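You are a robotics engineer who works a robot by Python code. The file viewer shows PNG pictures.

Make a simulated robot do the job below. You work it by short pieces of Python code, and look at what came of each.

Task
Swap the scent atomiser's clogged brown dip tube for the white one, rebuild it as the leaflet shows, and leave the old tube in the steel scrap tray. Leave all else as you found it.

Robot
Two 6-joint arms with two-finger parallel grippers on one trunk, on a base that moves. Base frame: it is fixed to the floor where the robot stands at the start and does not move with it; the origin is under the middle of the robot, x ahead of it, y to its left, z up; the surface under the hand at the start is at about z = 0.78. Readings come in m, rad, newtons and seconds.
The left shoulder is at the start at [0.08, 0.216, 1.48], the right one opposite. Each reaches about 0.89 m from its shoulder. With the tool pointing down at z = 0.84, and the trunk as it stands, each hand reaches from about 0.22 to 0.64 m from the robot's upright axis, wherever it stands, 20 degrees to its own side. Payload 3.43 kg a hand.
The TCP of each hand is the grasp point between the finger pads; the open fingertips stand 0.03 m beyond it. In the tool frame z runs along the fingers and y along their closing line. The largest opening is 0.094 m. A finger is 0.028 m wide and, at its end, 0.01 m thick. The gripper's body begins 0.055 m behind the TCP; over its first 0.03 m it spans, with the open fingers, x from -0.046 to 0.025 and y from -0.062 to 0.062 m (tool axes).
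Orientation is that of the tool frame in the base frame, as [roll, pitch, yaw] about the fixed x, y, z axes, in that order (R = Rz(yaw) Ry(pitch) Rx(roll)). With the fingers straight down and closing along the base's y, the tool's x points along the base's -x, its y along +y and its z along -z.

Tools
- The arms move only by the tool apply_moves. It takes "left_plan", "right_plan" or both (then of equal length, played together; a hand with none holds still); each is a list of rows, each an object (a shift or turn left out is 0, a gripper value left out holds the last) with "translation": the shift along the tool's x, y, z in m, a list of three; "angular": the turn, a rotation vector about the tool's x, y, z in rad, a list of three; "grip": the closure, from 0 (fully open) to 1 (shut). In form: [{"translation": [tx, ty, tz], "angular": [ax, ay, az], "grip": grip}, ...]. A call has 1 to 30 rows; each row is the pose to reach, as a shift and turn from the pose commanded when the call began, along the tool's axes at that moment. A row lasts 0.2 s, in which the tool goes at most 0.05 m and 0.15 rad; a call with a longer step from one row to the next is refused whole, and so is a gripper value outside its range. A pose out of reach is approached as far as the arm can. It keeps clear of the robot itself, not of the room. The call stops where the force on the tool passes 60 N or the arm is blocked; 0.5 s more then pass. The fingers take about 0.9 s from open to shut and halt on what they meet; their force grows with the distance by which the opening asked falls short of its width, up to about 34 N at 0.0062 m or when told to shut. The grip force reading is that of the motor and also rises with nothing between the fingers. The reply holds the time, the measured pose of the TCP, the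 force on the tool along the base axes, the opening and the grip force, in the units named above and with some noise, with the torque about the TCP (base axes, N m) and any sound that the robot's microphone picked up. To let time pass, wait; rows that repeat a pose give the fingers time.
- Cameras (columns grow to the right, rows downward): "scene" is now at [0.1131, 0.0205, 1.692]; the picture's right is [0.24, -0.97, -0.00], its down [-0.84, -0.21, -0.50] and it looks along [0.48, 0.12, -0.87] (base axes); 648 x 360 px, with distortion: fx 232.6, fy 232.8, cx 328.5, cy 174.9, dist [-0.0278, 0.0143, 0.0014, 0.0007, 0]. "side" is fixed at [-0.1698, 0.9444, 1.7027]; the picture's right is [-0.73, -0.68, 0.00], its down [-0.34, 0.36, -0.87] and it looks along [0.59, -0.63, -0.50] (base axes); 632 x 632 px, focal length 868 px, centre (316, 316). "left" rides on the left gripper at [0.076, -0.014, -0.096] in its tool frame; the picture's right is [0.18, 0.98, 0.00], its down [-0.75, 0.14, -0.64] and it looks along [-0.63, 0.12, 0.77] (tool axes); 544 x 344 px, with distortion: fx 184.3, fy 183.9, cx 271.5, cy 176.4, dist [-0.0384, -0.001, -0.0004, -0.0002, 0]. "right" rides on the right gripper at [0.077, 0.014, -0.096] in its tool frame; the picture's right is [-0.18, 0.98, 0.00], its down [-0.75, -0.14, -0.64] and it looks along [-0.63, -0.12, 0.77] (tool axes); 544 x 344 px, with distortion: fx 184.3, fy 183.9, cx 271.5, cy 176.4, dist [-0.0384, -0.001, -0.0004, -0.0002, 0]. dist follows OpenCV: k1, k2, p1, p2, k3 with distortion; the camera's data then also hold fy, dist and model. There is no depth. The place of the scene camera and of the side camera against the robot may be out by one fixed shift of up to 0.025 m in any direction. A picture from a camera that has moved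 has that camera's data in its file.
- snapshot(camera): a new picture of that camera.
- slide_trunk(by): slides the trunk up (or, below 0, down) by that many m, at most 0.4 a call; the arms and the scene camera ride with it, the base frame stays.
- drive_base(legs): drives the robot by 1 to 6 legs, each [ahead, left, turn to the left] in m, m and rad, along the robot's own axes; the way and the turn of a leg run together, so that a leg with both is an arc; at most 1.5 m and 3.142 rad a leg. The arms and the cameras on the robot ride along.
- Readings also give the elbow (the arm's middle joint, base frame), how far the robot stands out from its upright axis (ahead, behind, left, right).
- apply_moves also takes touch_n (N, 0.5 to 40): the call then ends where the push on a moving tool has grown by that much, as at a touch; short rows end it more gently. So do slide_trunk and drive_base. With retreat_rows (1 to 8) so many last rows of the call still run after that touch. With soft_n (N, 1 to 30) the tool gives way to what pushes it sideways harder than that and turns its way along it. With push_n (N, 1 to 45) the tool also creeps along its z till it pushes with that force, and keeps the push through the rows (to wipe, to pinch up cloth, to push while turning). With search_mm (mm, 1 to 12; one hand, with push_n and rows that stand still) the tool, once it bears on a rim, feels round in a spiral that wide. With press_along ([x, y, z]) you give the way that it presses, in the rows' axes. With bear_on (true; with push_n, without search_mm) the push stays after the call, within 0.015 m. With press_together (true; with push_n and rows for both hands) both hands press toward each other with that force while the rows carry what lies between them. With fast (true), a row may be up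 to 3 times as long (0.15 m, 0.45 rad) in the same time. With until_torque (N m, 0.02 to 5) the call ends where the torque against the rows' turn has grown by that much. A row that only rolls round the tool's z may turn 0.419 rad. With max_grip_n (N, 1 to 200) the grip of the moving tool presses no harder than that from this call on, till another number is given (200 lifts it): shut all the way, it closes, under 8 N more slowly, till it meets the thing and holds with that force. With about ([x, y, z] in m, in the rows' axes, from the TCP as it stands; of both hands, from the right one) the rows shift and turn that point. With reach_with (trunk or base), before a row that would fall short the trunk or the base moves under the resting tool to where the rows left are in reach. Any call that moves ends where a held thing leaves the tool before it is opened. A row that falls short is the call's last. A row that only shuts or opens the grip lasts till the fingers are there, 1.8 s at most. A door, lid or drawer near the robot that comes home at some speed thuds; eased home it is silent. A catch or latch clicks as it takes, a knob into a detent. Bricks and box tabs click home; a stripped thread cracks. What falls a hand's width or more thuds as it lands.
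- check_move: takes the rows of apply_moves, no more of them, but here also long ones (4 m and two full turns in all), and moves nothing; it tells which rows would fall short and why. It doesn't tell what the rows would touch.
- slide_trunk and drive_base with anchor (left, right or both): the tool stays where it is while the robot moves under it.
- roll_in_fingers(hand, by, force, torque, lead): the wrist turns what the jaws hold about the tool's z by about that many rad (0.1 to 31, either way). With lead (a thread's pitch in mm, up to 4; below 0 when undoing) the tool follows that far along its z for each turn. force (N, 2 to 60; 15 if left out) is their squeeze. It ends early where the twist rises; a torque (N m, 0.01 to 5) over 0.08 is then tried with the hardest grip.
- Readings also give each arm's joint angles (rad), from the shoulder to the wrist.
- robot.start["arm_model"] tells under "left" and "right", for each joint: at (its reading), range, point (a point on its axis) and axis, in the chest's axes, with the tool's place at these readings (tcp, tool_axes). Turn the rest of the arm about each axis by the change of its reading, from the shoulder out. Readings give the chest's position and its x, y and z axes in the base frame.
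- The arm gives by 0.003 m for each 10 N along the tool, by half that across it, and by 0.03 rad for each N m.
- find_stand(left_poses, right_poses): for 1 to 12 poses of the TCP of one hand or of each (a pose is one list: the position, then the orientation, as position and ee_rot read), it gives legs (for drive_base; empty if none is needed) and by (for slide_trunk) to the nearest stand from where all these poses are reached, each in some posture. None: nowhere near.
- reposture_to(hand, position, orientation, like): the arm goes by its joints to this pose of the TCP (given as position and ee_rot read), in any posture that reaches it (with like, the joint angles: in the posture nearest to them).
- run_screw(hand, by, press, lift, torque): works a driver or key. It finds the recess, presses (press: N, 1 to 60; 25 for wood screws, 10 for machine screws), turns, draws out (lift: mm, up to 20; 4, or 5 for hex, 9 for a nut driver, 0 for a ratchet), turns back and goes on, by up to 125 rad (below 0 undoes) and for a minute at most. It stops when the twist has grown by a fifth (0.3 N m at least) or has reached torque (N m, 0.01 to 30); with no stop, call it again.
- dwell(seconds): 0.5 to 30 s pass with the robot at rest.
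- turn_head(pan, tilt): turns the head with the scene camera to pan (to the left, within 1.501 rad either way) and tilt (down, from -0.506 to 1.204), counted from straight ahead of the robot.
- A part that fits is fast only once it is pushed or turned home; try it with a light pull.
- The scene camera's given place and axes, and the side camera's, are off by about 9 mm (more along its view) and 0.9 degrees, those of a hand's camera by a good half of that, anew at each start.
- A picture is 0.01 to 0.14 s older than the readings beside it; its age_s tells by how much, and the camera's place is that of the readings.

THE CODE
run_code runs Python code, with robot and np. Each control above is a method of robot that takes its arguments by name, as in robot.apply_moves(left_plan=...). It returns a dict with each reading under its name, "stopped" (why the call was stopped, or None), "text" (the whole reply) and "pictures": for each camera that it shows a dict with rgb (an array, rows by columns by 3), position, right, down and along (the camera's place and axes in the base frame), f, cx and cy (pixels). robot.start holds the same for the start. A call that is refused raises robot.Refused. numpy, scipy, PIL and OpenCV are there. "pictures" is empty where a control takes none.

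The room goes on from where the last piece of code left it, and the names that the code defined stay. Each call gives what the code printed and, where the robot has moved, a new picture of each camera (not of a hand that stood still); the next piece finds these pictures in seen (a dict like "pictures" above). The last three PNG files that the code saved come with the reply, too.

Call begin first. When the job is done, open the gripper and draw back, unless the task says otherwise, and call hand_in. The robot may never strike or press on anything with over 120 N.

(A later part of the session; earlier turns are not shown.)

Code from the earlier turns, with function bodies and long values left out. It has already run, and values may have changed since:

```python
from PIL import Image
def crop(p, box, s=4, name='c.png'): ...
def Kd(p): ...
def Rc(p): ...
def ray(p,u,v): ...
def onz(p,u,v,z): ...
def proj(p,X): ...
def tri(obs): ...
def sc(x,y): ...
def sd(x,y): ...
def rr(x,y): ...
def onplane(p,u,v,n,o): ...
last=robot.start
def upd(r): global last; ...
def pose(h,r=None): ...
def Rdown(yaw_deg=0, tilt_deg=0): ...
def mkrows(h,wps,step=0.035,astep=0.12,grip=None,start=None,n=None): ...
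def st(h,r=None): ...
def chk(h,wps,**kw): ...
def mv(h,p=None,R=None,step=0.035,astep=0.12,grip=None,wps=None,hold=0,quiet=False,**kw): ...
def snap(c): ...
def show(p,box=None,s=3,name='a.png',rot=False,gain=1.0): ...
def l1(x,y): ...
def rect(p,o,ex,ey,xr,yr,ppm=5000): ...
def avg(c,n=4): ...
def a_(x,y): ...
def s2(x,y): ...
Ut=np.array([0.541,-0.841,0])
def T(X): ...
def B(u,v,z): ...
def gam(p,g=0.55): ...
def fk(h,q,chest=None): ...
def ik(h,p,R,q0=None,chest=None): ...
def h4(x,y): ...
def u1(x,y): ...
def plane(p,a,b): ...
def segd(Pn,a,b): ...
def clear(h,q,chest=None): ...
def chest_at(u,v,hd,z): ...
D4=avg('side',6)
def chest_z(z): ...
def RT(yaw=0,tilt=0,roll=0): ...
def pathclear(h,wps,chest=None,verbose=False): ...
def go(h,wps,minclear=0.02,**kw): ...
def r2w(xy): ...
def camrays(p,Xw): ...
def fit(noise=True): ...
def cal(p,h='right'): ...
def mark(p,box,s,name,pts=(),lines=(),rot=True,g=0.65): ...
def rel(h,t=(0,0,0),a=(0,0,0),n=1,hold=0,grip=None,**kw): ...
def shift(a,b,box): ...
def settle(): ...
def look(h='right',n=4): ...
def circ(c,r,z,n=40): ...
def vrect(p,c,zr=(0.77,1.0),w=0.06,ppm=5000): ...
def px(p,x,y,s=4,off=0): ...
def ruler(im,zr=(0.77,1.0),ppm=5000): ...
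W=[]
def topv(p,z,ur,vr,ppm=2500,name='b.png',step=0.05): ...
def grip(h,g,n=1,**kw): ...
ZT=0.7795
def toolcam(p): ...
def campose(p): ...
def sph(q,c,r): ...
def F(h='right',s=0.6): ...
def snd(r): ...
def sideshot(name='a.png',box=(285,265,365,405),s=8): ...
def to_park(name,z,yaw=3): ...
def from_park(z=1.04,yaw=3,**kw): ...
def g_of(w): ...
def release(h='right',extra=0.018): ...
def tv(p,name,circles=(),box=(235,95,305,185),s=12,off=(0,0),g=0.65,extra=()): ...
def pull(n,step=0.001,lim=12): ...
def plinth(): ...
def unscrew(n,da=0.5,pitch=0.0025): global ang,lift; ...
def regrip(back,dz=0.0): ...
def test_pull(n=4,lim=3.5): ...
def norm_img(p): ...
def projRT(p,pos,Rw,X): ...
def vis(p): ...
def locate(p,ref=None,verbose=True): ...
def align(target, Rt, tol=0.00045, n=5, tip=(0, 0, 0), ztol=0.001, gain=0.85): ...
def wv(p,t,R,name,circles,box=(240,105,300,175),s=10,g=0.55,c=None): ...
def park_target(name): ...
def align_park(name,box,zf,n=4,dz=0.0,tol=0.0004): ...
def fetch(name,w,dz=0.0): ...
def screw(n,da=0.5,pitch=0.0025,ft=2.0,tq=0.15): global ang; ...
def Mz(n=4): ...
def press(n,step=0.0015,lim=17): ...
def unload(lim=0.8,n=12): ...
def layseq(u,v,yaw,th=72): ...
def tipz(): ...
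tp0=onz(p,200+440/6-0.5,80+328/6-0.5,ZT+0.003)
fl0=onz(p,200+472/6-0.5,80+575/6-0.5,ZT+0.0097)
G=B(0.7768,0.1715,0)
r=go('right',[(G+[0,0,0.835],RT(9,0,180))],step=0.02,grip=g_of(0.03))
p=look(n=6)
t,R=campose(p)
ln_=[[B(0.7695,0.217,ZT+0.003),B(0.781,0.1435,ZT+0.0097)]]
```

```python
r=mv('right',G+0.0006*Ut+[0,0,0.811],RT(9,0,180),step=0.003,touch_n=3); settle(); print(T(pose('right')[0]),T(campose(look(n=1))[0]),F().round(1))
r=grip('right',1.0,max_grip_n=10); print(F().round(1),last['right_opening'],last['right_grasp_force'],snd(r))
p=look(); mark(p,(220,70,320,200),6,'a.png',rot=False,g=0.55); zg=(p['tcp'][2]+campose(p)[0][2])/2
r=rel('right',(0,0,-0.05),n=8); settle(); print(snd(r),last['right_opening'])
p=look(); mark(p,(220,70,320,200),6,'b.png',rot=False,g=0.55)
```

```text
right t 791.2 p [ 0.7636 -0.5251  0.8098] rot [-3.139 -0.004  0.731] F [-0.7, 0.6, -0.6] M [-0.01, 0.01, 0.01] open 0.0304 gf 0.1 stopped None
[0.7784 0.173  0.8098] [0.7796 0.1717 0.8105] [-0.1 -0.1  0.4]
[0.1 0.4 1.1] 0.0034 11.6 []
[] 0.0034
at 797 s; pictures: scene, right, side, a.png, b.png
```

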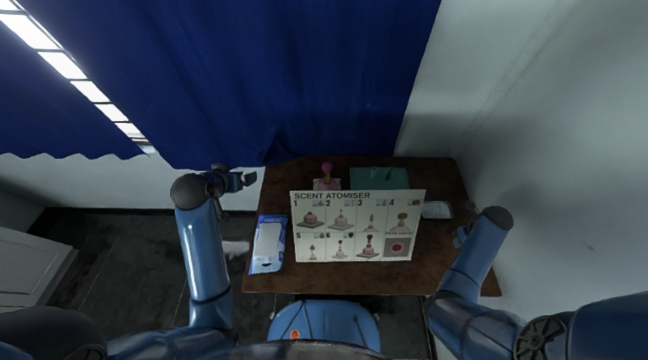

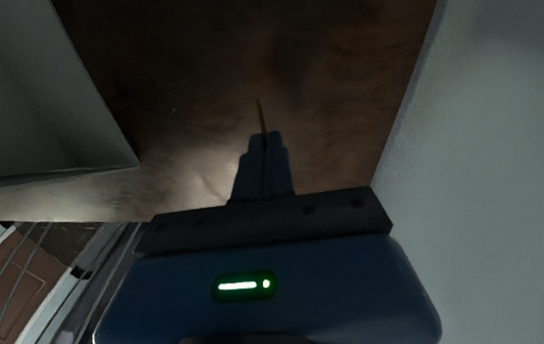

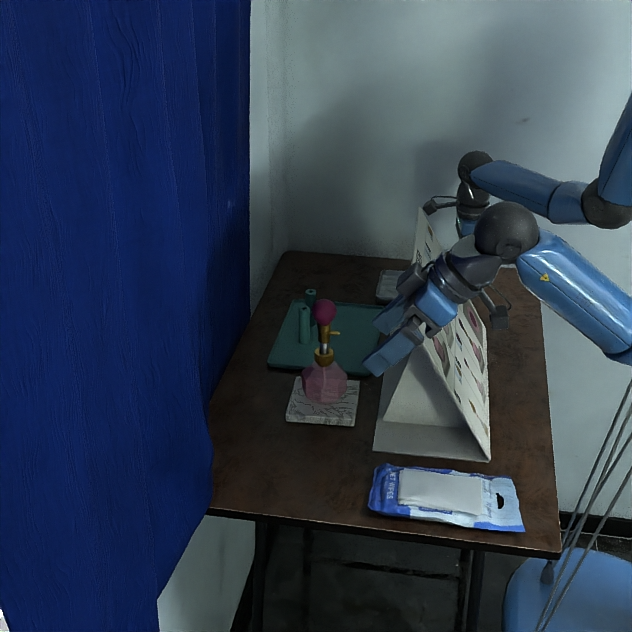

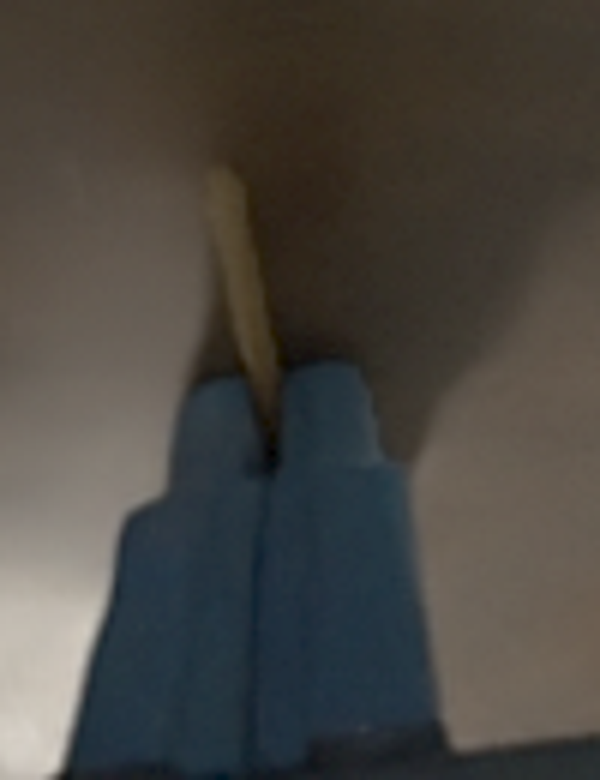

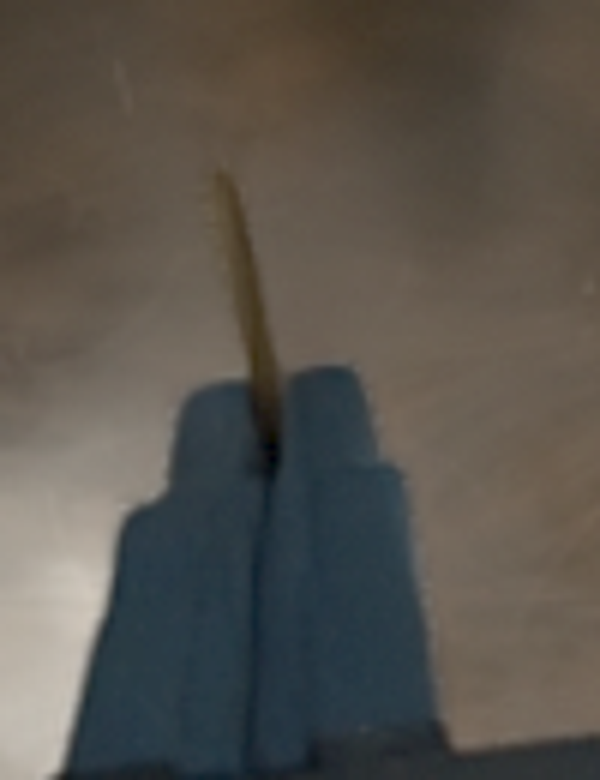

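```python
r=go('right',[(B(0.77,0.25,0.88),RT(0,0,135)),(B(0.753,0.326,0.87),RT(0,0,90))],step=0.02,astep=0.1); settle()
p=look(n=6); print(T(campose(p)[0]),last['right_opening'],last['right_joint angles'])
topv(p,ZT+0.002,(0.66,0.85),(0.26,0.39),5500,'a.png',0.02)
topv(W[3],ZT+0.002,(0.66,0.85),(0.26,0.39),5500,'b.png',0.02)
```

```text
right t 800.8 p [ 0.8775 -0.4199  0.868 ] rot [-3.141  0.004  2.14 ] F [-0.6, -0.2, -1.2] M [-0.03, -0.02, 0.02] open 0.0034 gf 11.9 stopped None
[0.7509 0.3268 0.8693] 0.0034 [0.49, 0.49, 0.0, 0.96, -0.003, -1.45, 1.093]
at 801 s; pictures: scene, right, side, a.png, b.png
```

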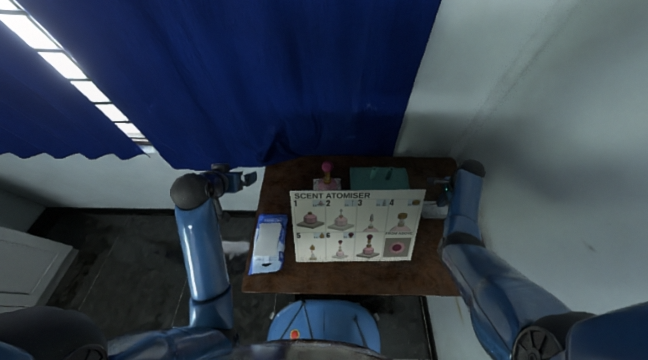

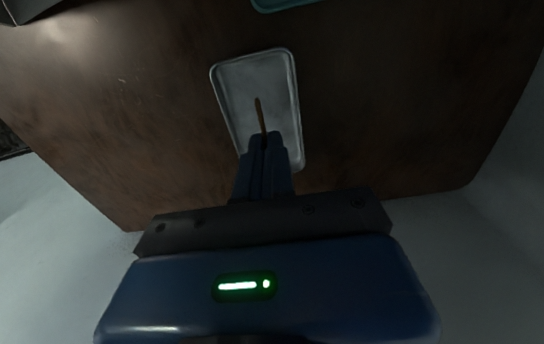

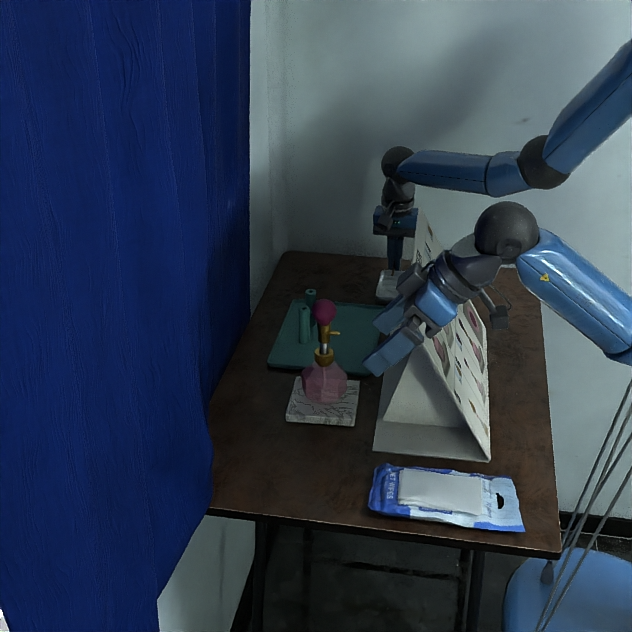

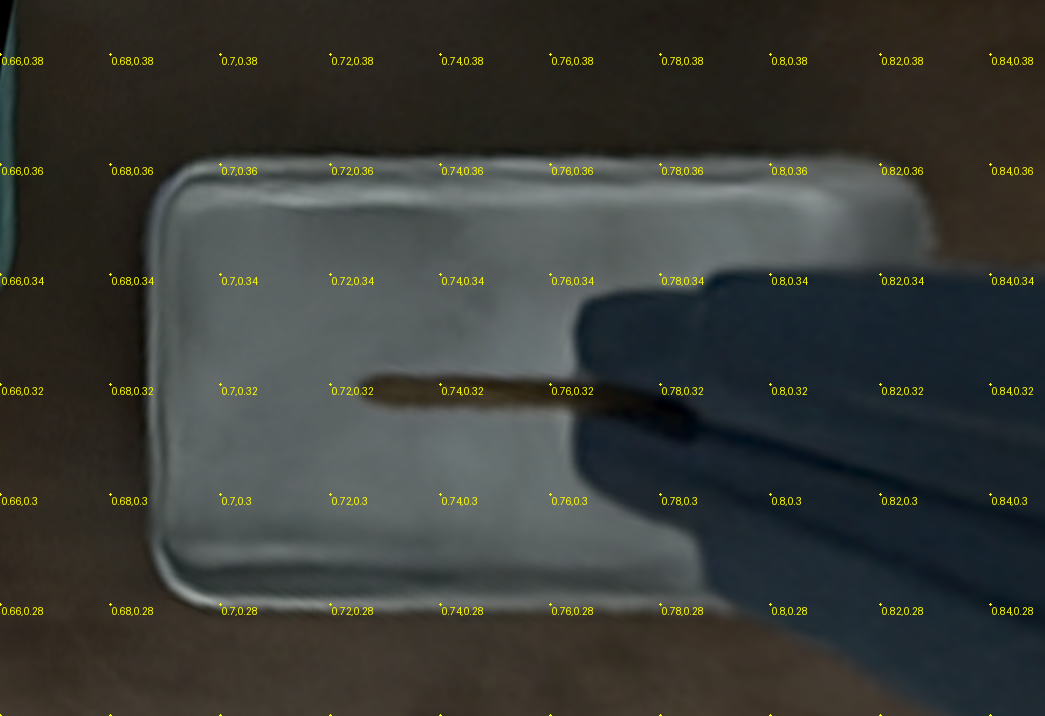

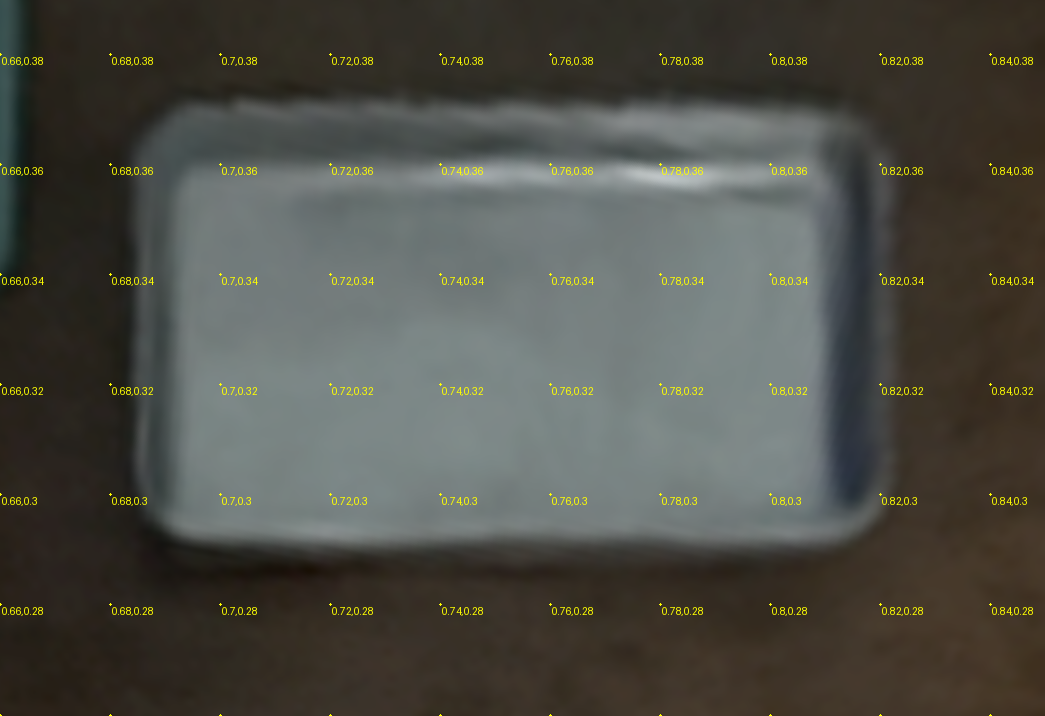

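```python
r=upd(robot.slide_trunk(by=-0.02)); settle()
r=go('right',[(B(0.750,0.323,0.823),RT(0,0,90))],step=0.01); settle()
r=rel('right',(0,0,0.016),n=16,touch_n=1.8); print(snd(r),F().round(1),T(pose('right')[0]))
rel('right',(0,0,-0.0008)); 
r=upd(robot.apply_moves(right_plan=[{'grip':g_of(w_)} for w_ in (0.007,0.009,0.012,0.015,0.018)])); r2=upd(robot.dwell(seconds=1.0)); print(snd(r),snd(r2),last['right_opening'])
r=rel('right',(0,0,-0.06),n=8); settle(); print(snd(r))
r=go('right',[(B(0.75,0.30,0.95),RT(0,0,0))],astep=0.14,grip=0.0); upd(robot.dwell(seconds=1.5))
p=look(n=6); topv(p,ZT+0.004,(0.66,0.85),(0.26,0.39),5500,'a.png',0.02)
```

```text
right t 803.9 p [ 0.8734 -0.4195  0.8224] rot [-3.139 -0.005  2.136] F [0.3, 0.8, 0.7] M [0.02, 0.02, 0.02] open 0.0034 gf 11.7 stopped None
["stopped in row 10 (right hand): the force on the tool changed by as much as was asked; the commanded pose now lies on the row's line, as far along as the tool got"] [0.1 0.1 0.9] [0.7502 0.3235 0.8136]
[] [] 0.0181
[]
right t 815.9 p [ 0.8534 -0.4316  0.949 ] rot [-3.141  0.008 -2.569] F [-0.6, -0.6, 0.0] M [-0.03, -0.01, 0.0] open 0.0941 gf 0.0 stopped None
at 817 s; pictures: scene, right, left, side, a.png
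```

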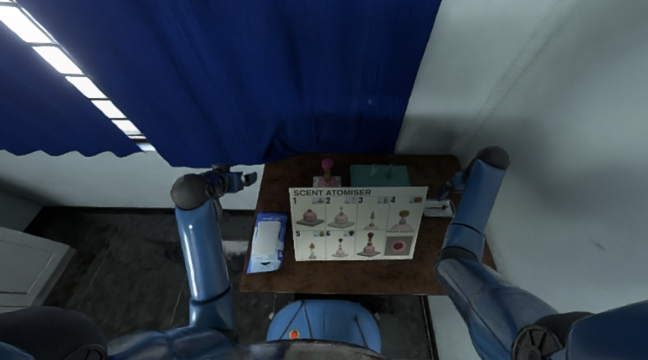

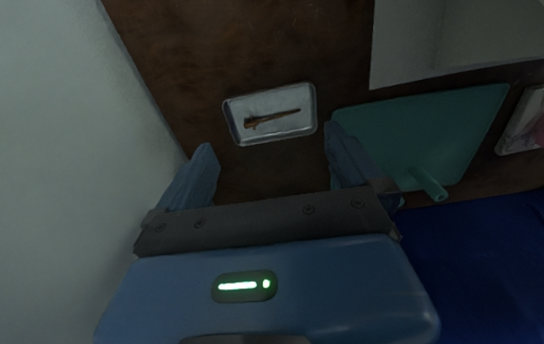

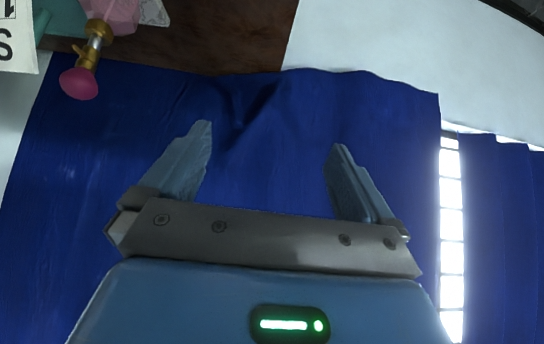

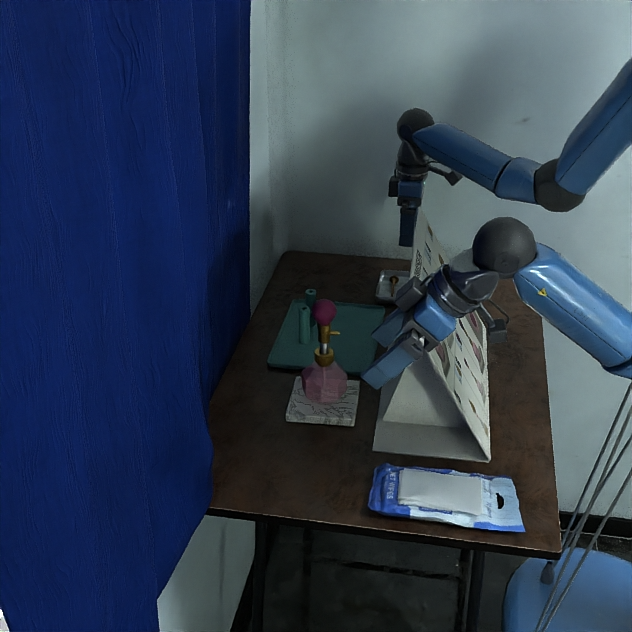

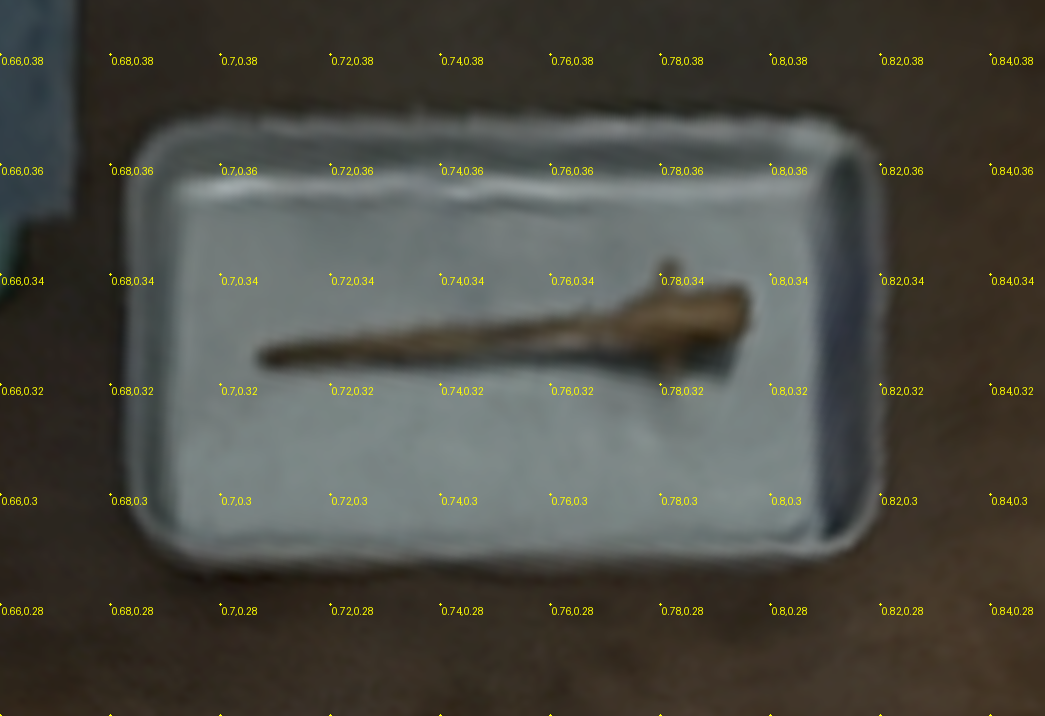

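```python
r=upd(robot.slide_trunk(by=1.503-last['chest position'][2])); settle()
r=go('right',[(B(0.73,0.27,1.06),RT(0,15)),(B(0.70,0.22,1.14),RT(0,35))]); upd(robot.dwell(seconds=2))
d=avg('side',6); bx=(255,250,560,545)
ims=[np.array(Image.fromarray(gam(x,0.65)['rgb']).crop(bx).resize((305*3,295*3),Image.BICUBIC)) for x in (D4,d)]
Image.fromarray(np.hstack(ims)).save('a.png')
for n,b in dict(atomiser=(316,300,342,345),plinth=(283,385,362,430),wipes=(365,460,530,535),leaflet=(370,400,495,465),mat=(264,345,300,378)).items(): print(n,shift(D4,d,b))
st('left');st('right')
```

```text
right t 821.1 p [ 0.7599 -0.4321  1.141 ] rot [ 3.138  0.608 -2.57 ] F [0.2, -0.3, -0.3] M [-0.05, 0.0, -0.02] open 0.0941 gf 0.0 stopped None
atomiser [-0.0567  0.0796]
plinth [ 0.0923 -0.0362]
wipes [-0.0015 -0.0068]
leaflet [-0.0151 -0.0442]
mat [-0.0189 -0.0622]
left t 823.1 p [0.4429 0.1544 1.1543] rot [ 3.139  0.705 -2.574] F [0.8, -0.5, 0.5] M [0.0, 0.03, 0.0] open 0.0939 gf 0.1 stopped None
right t 823.1 p [ 0.7596 -0.4322  1.141 ] rot [ 3.138  0.607 -2.57 ] F [-0.6, -0.6, 0.7] M [0.02, 0.0, -0.01] open 0.0941 gf 0.2 stopped None
at 823 s; pictures: scene, right, left, side, a.png
```

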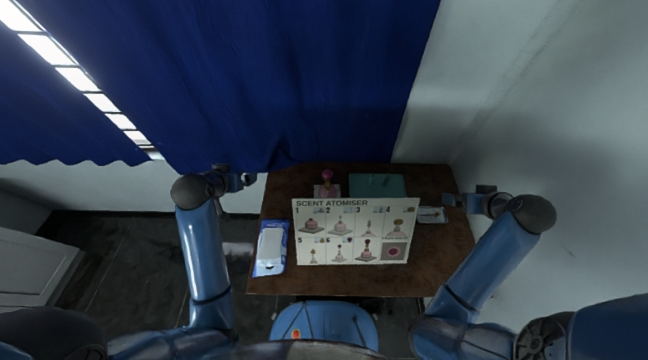

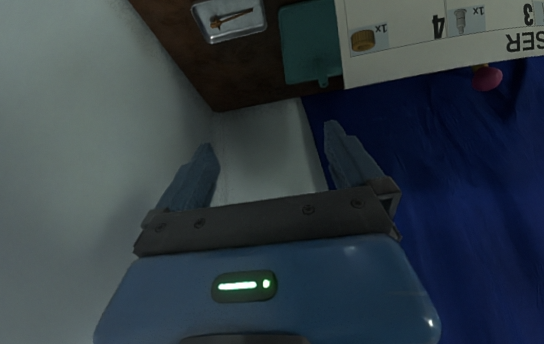

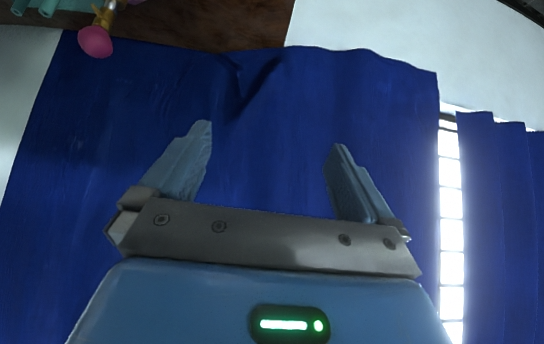

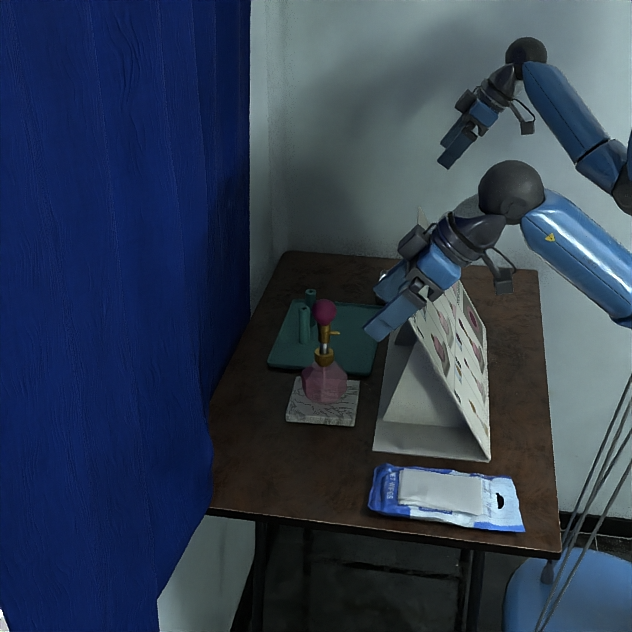

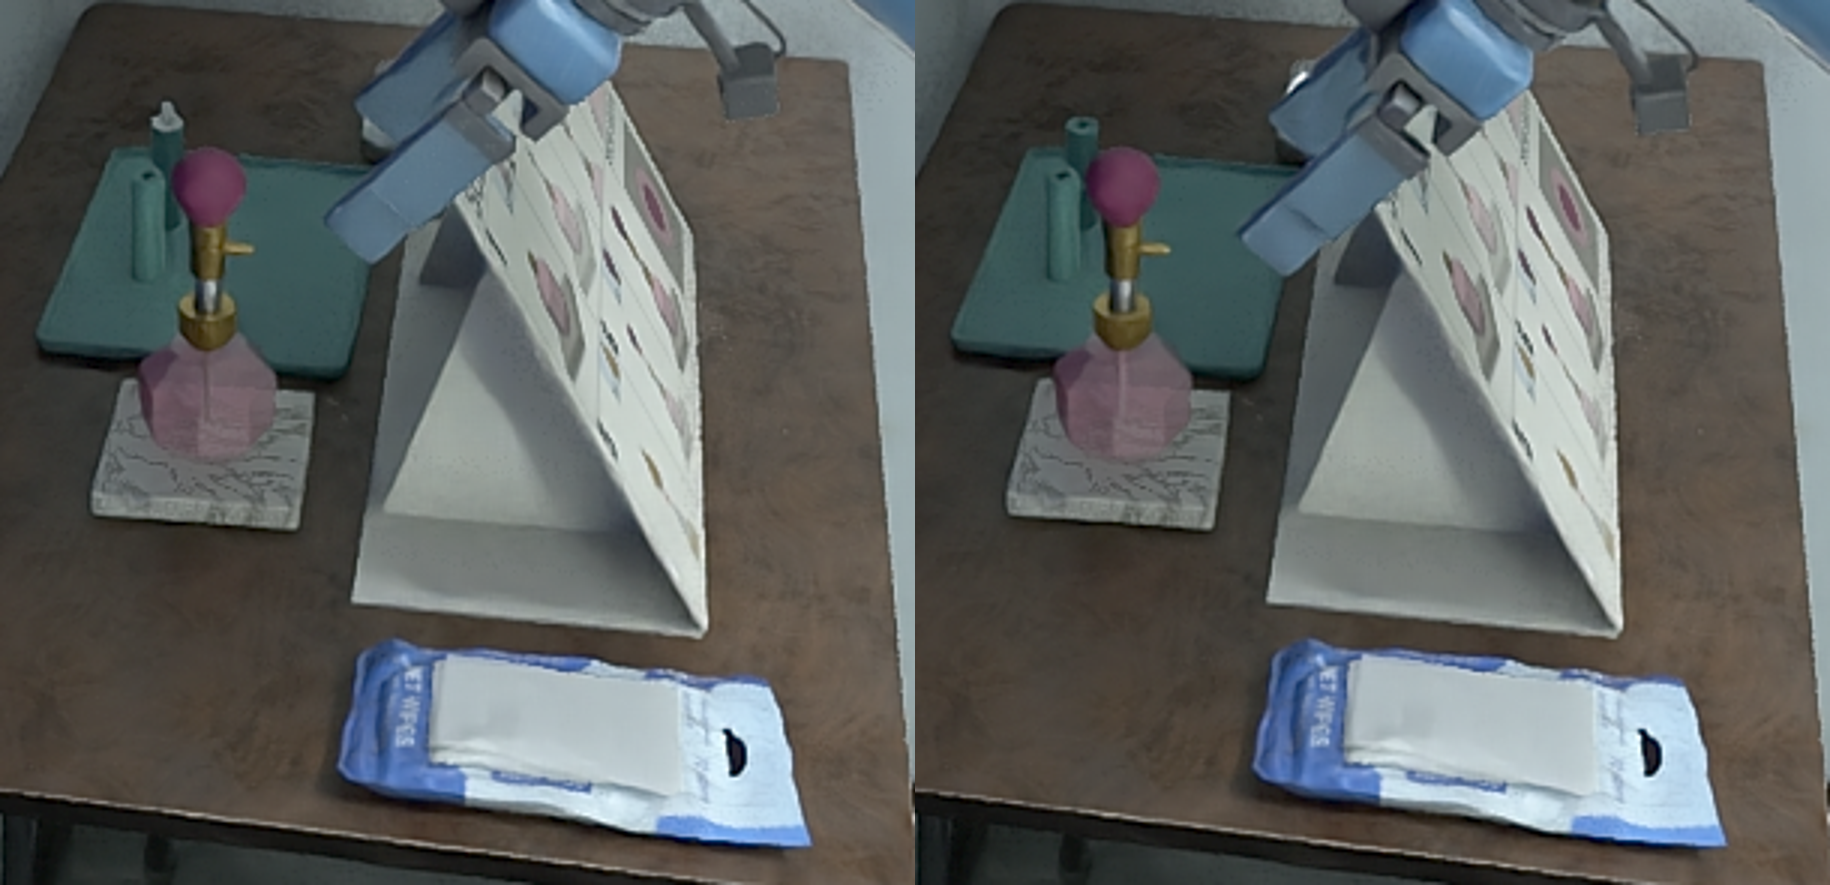

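Request:
hand_in()

```text
Handed in.
```

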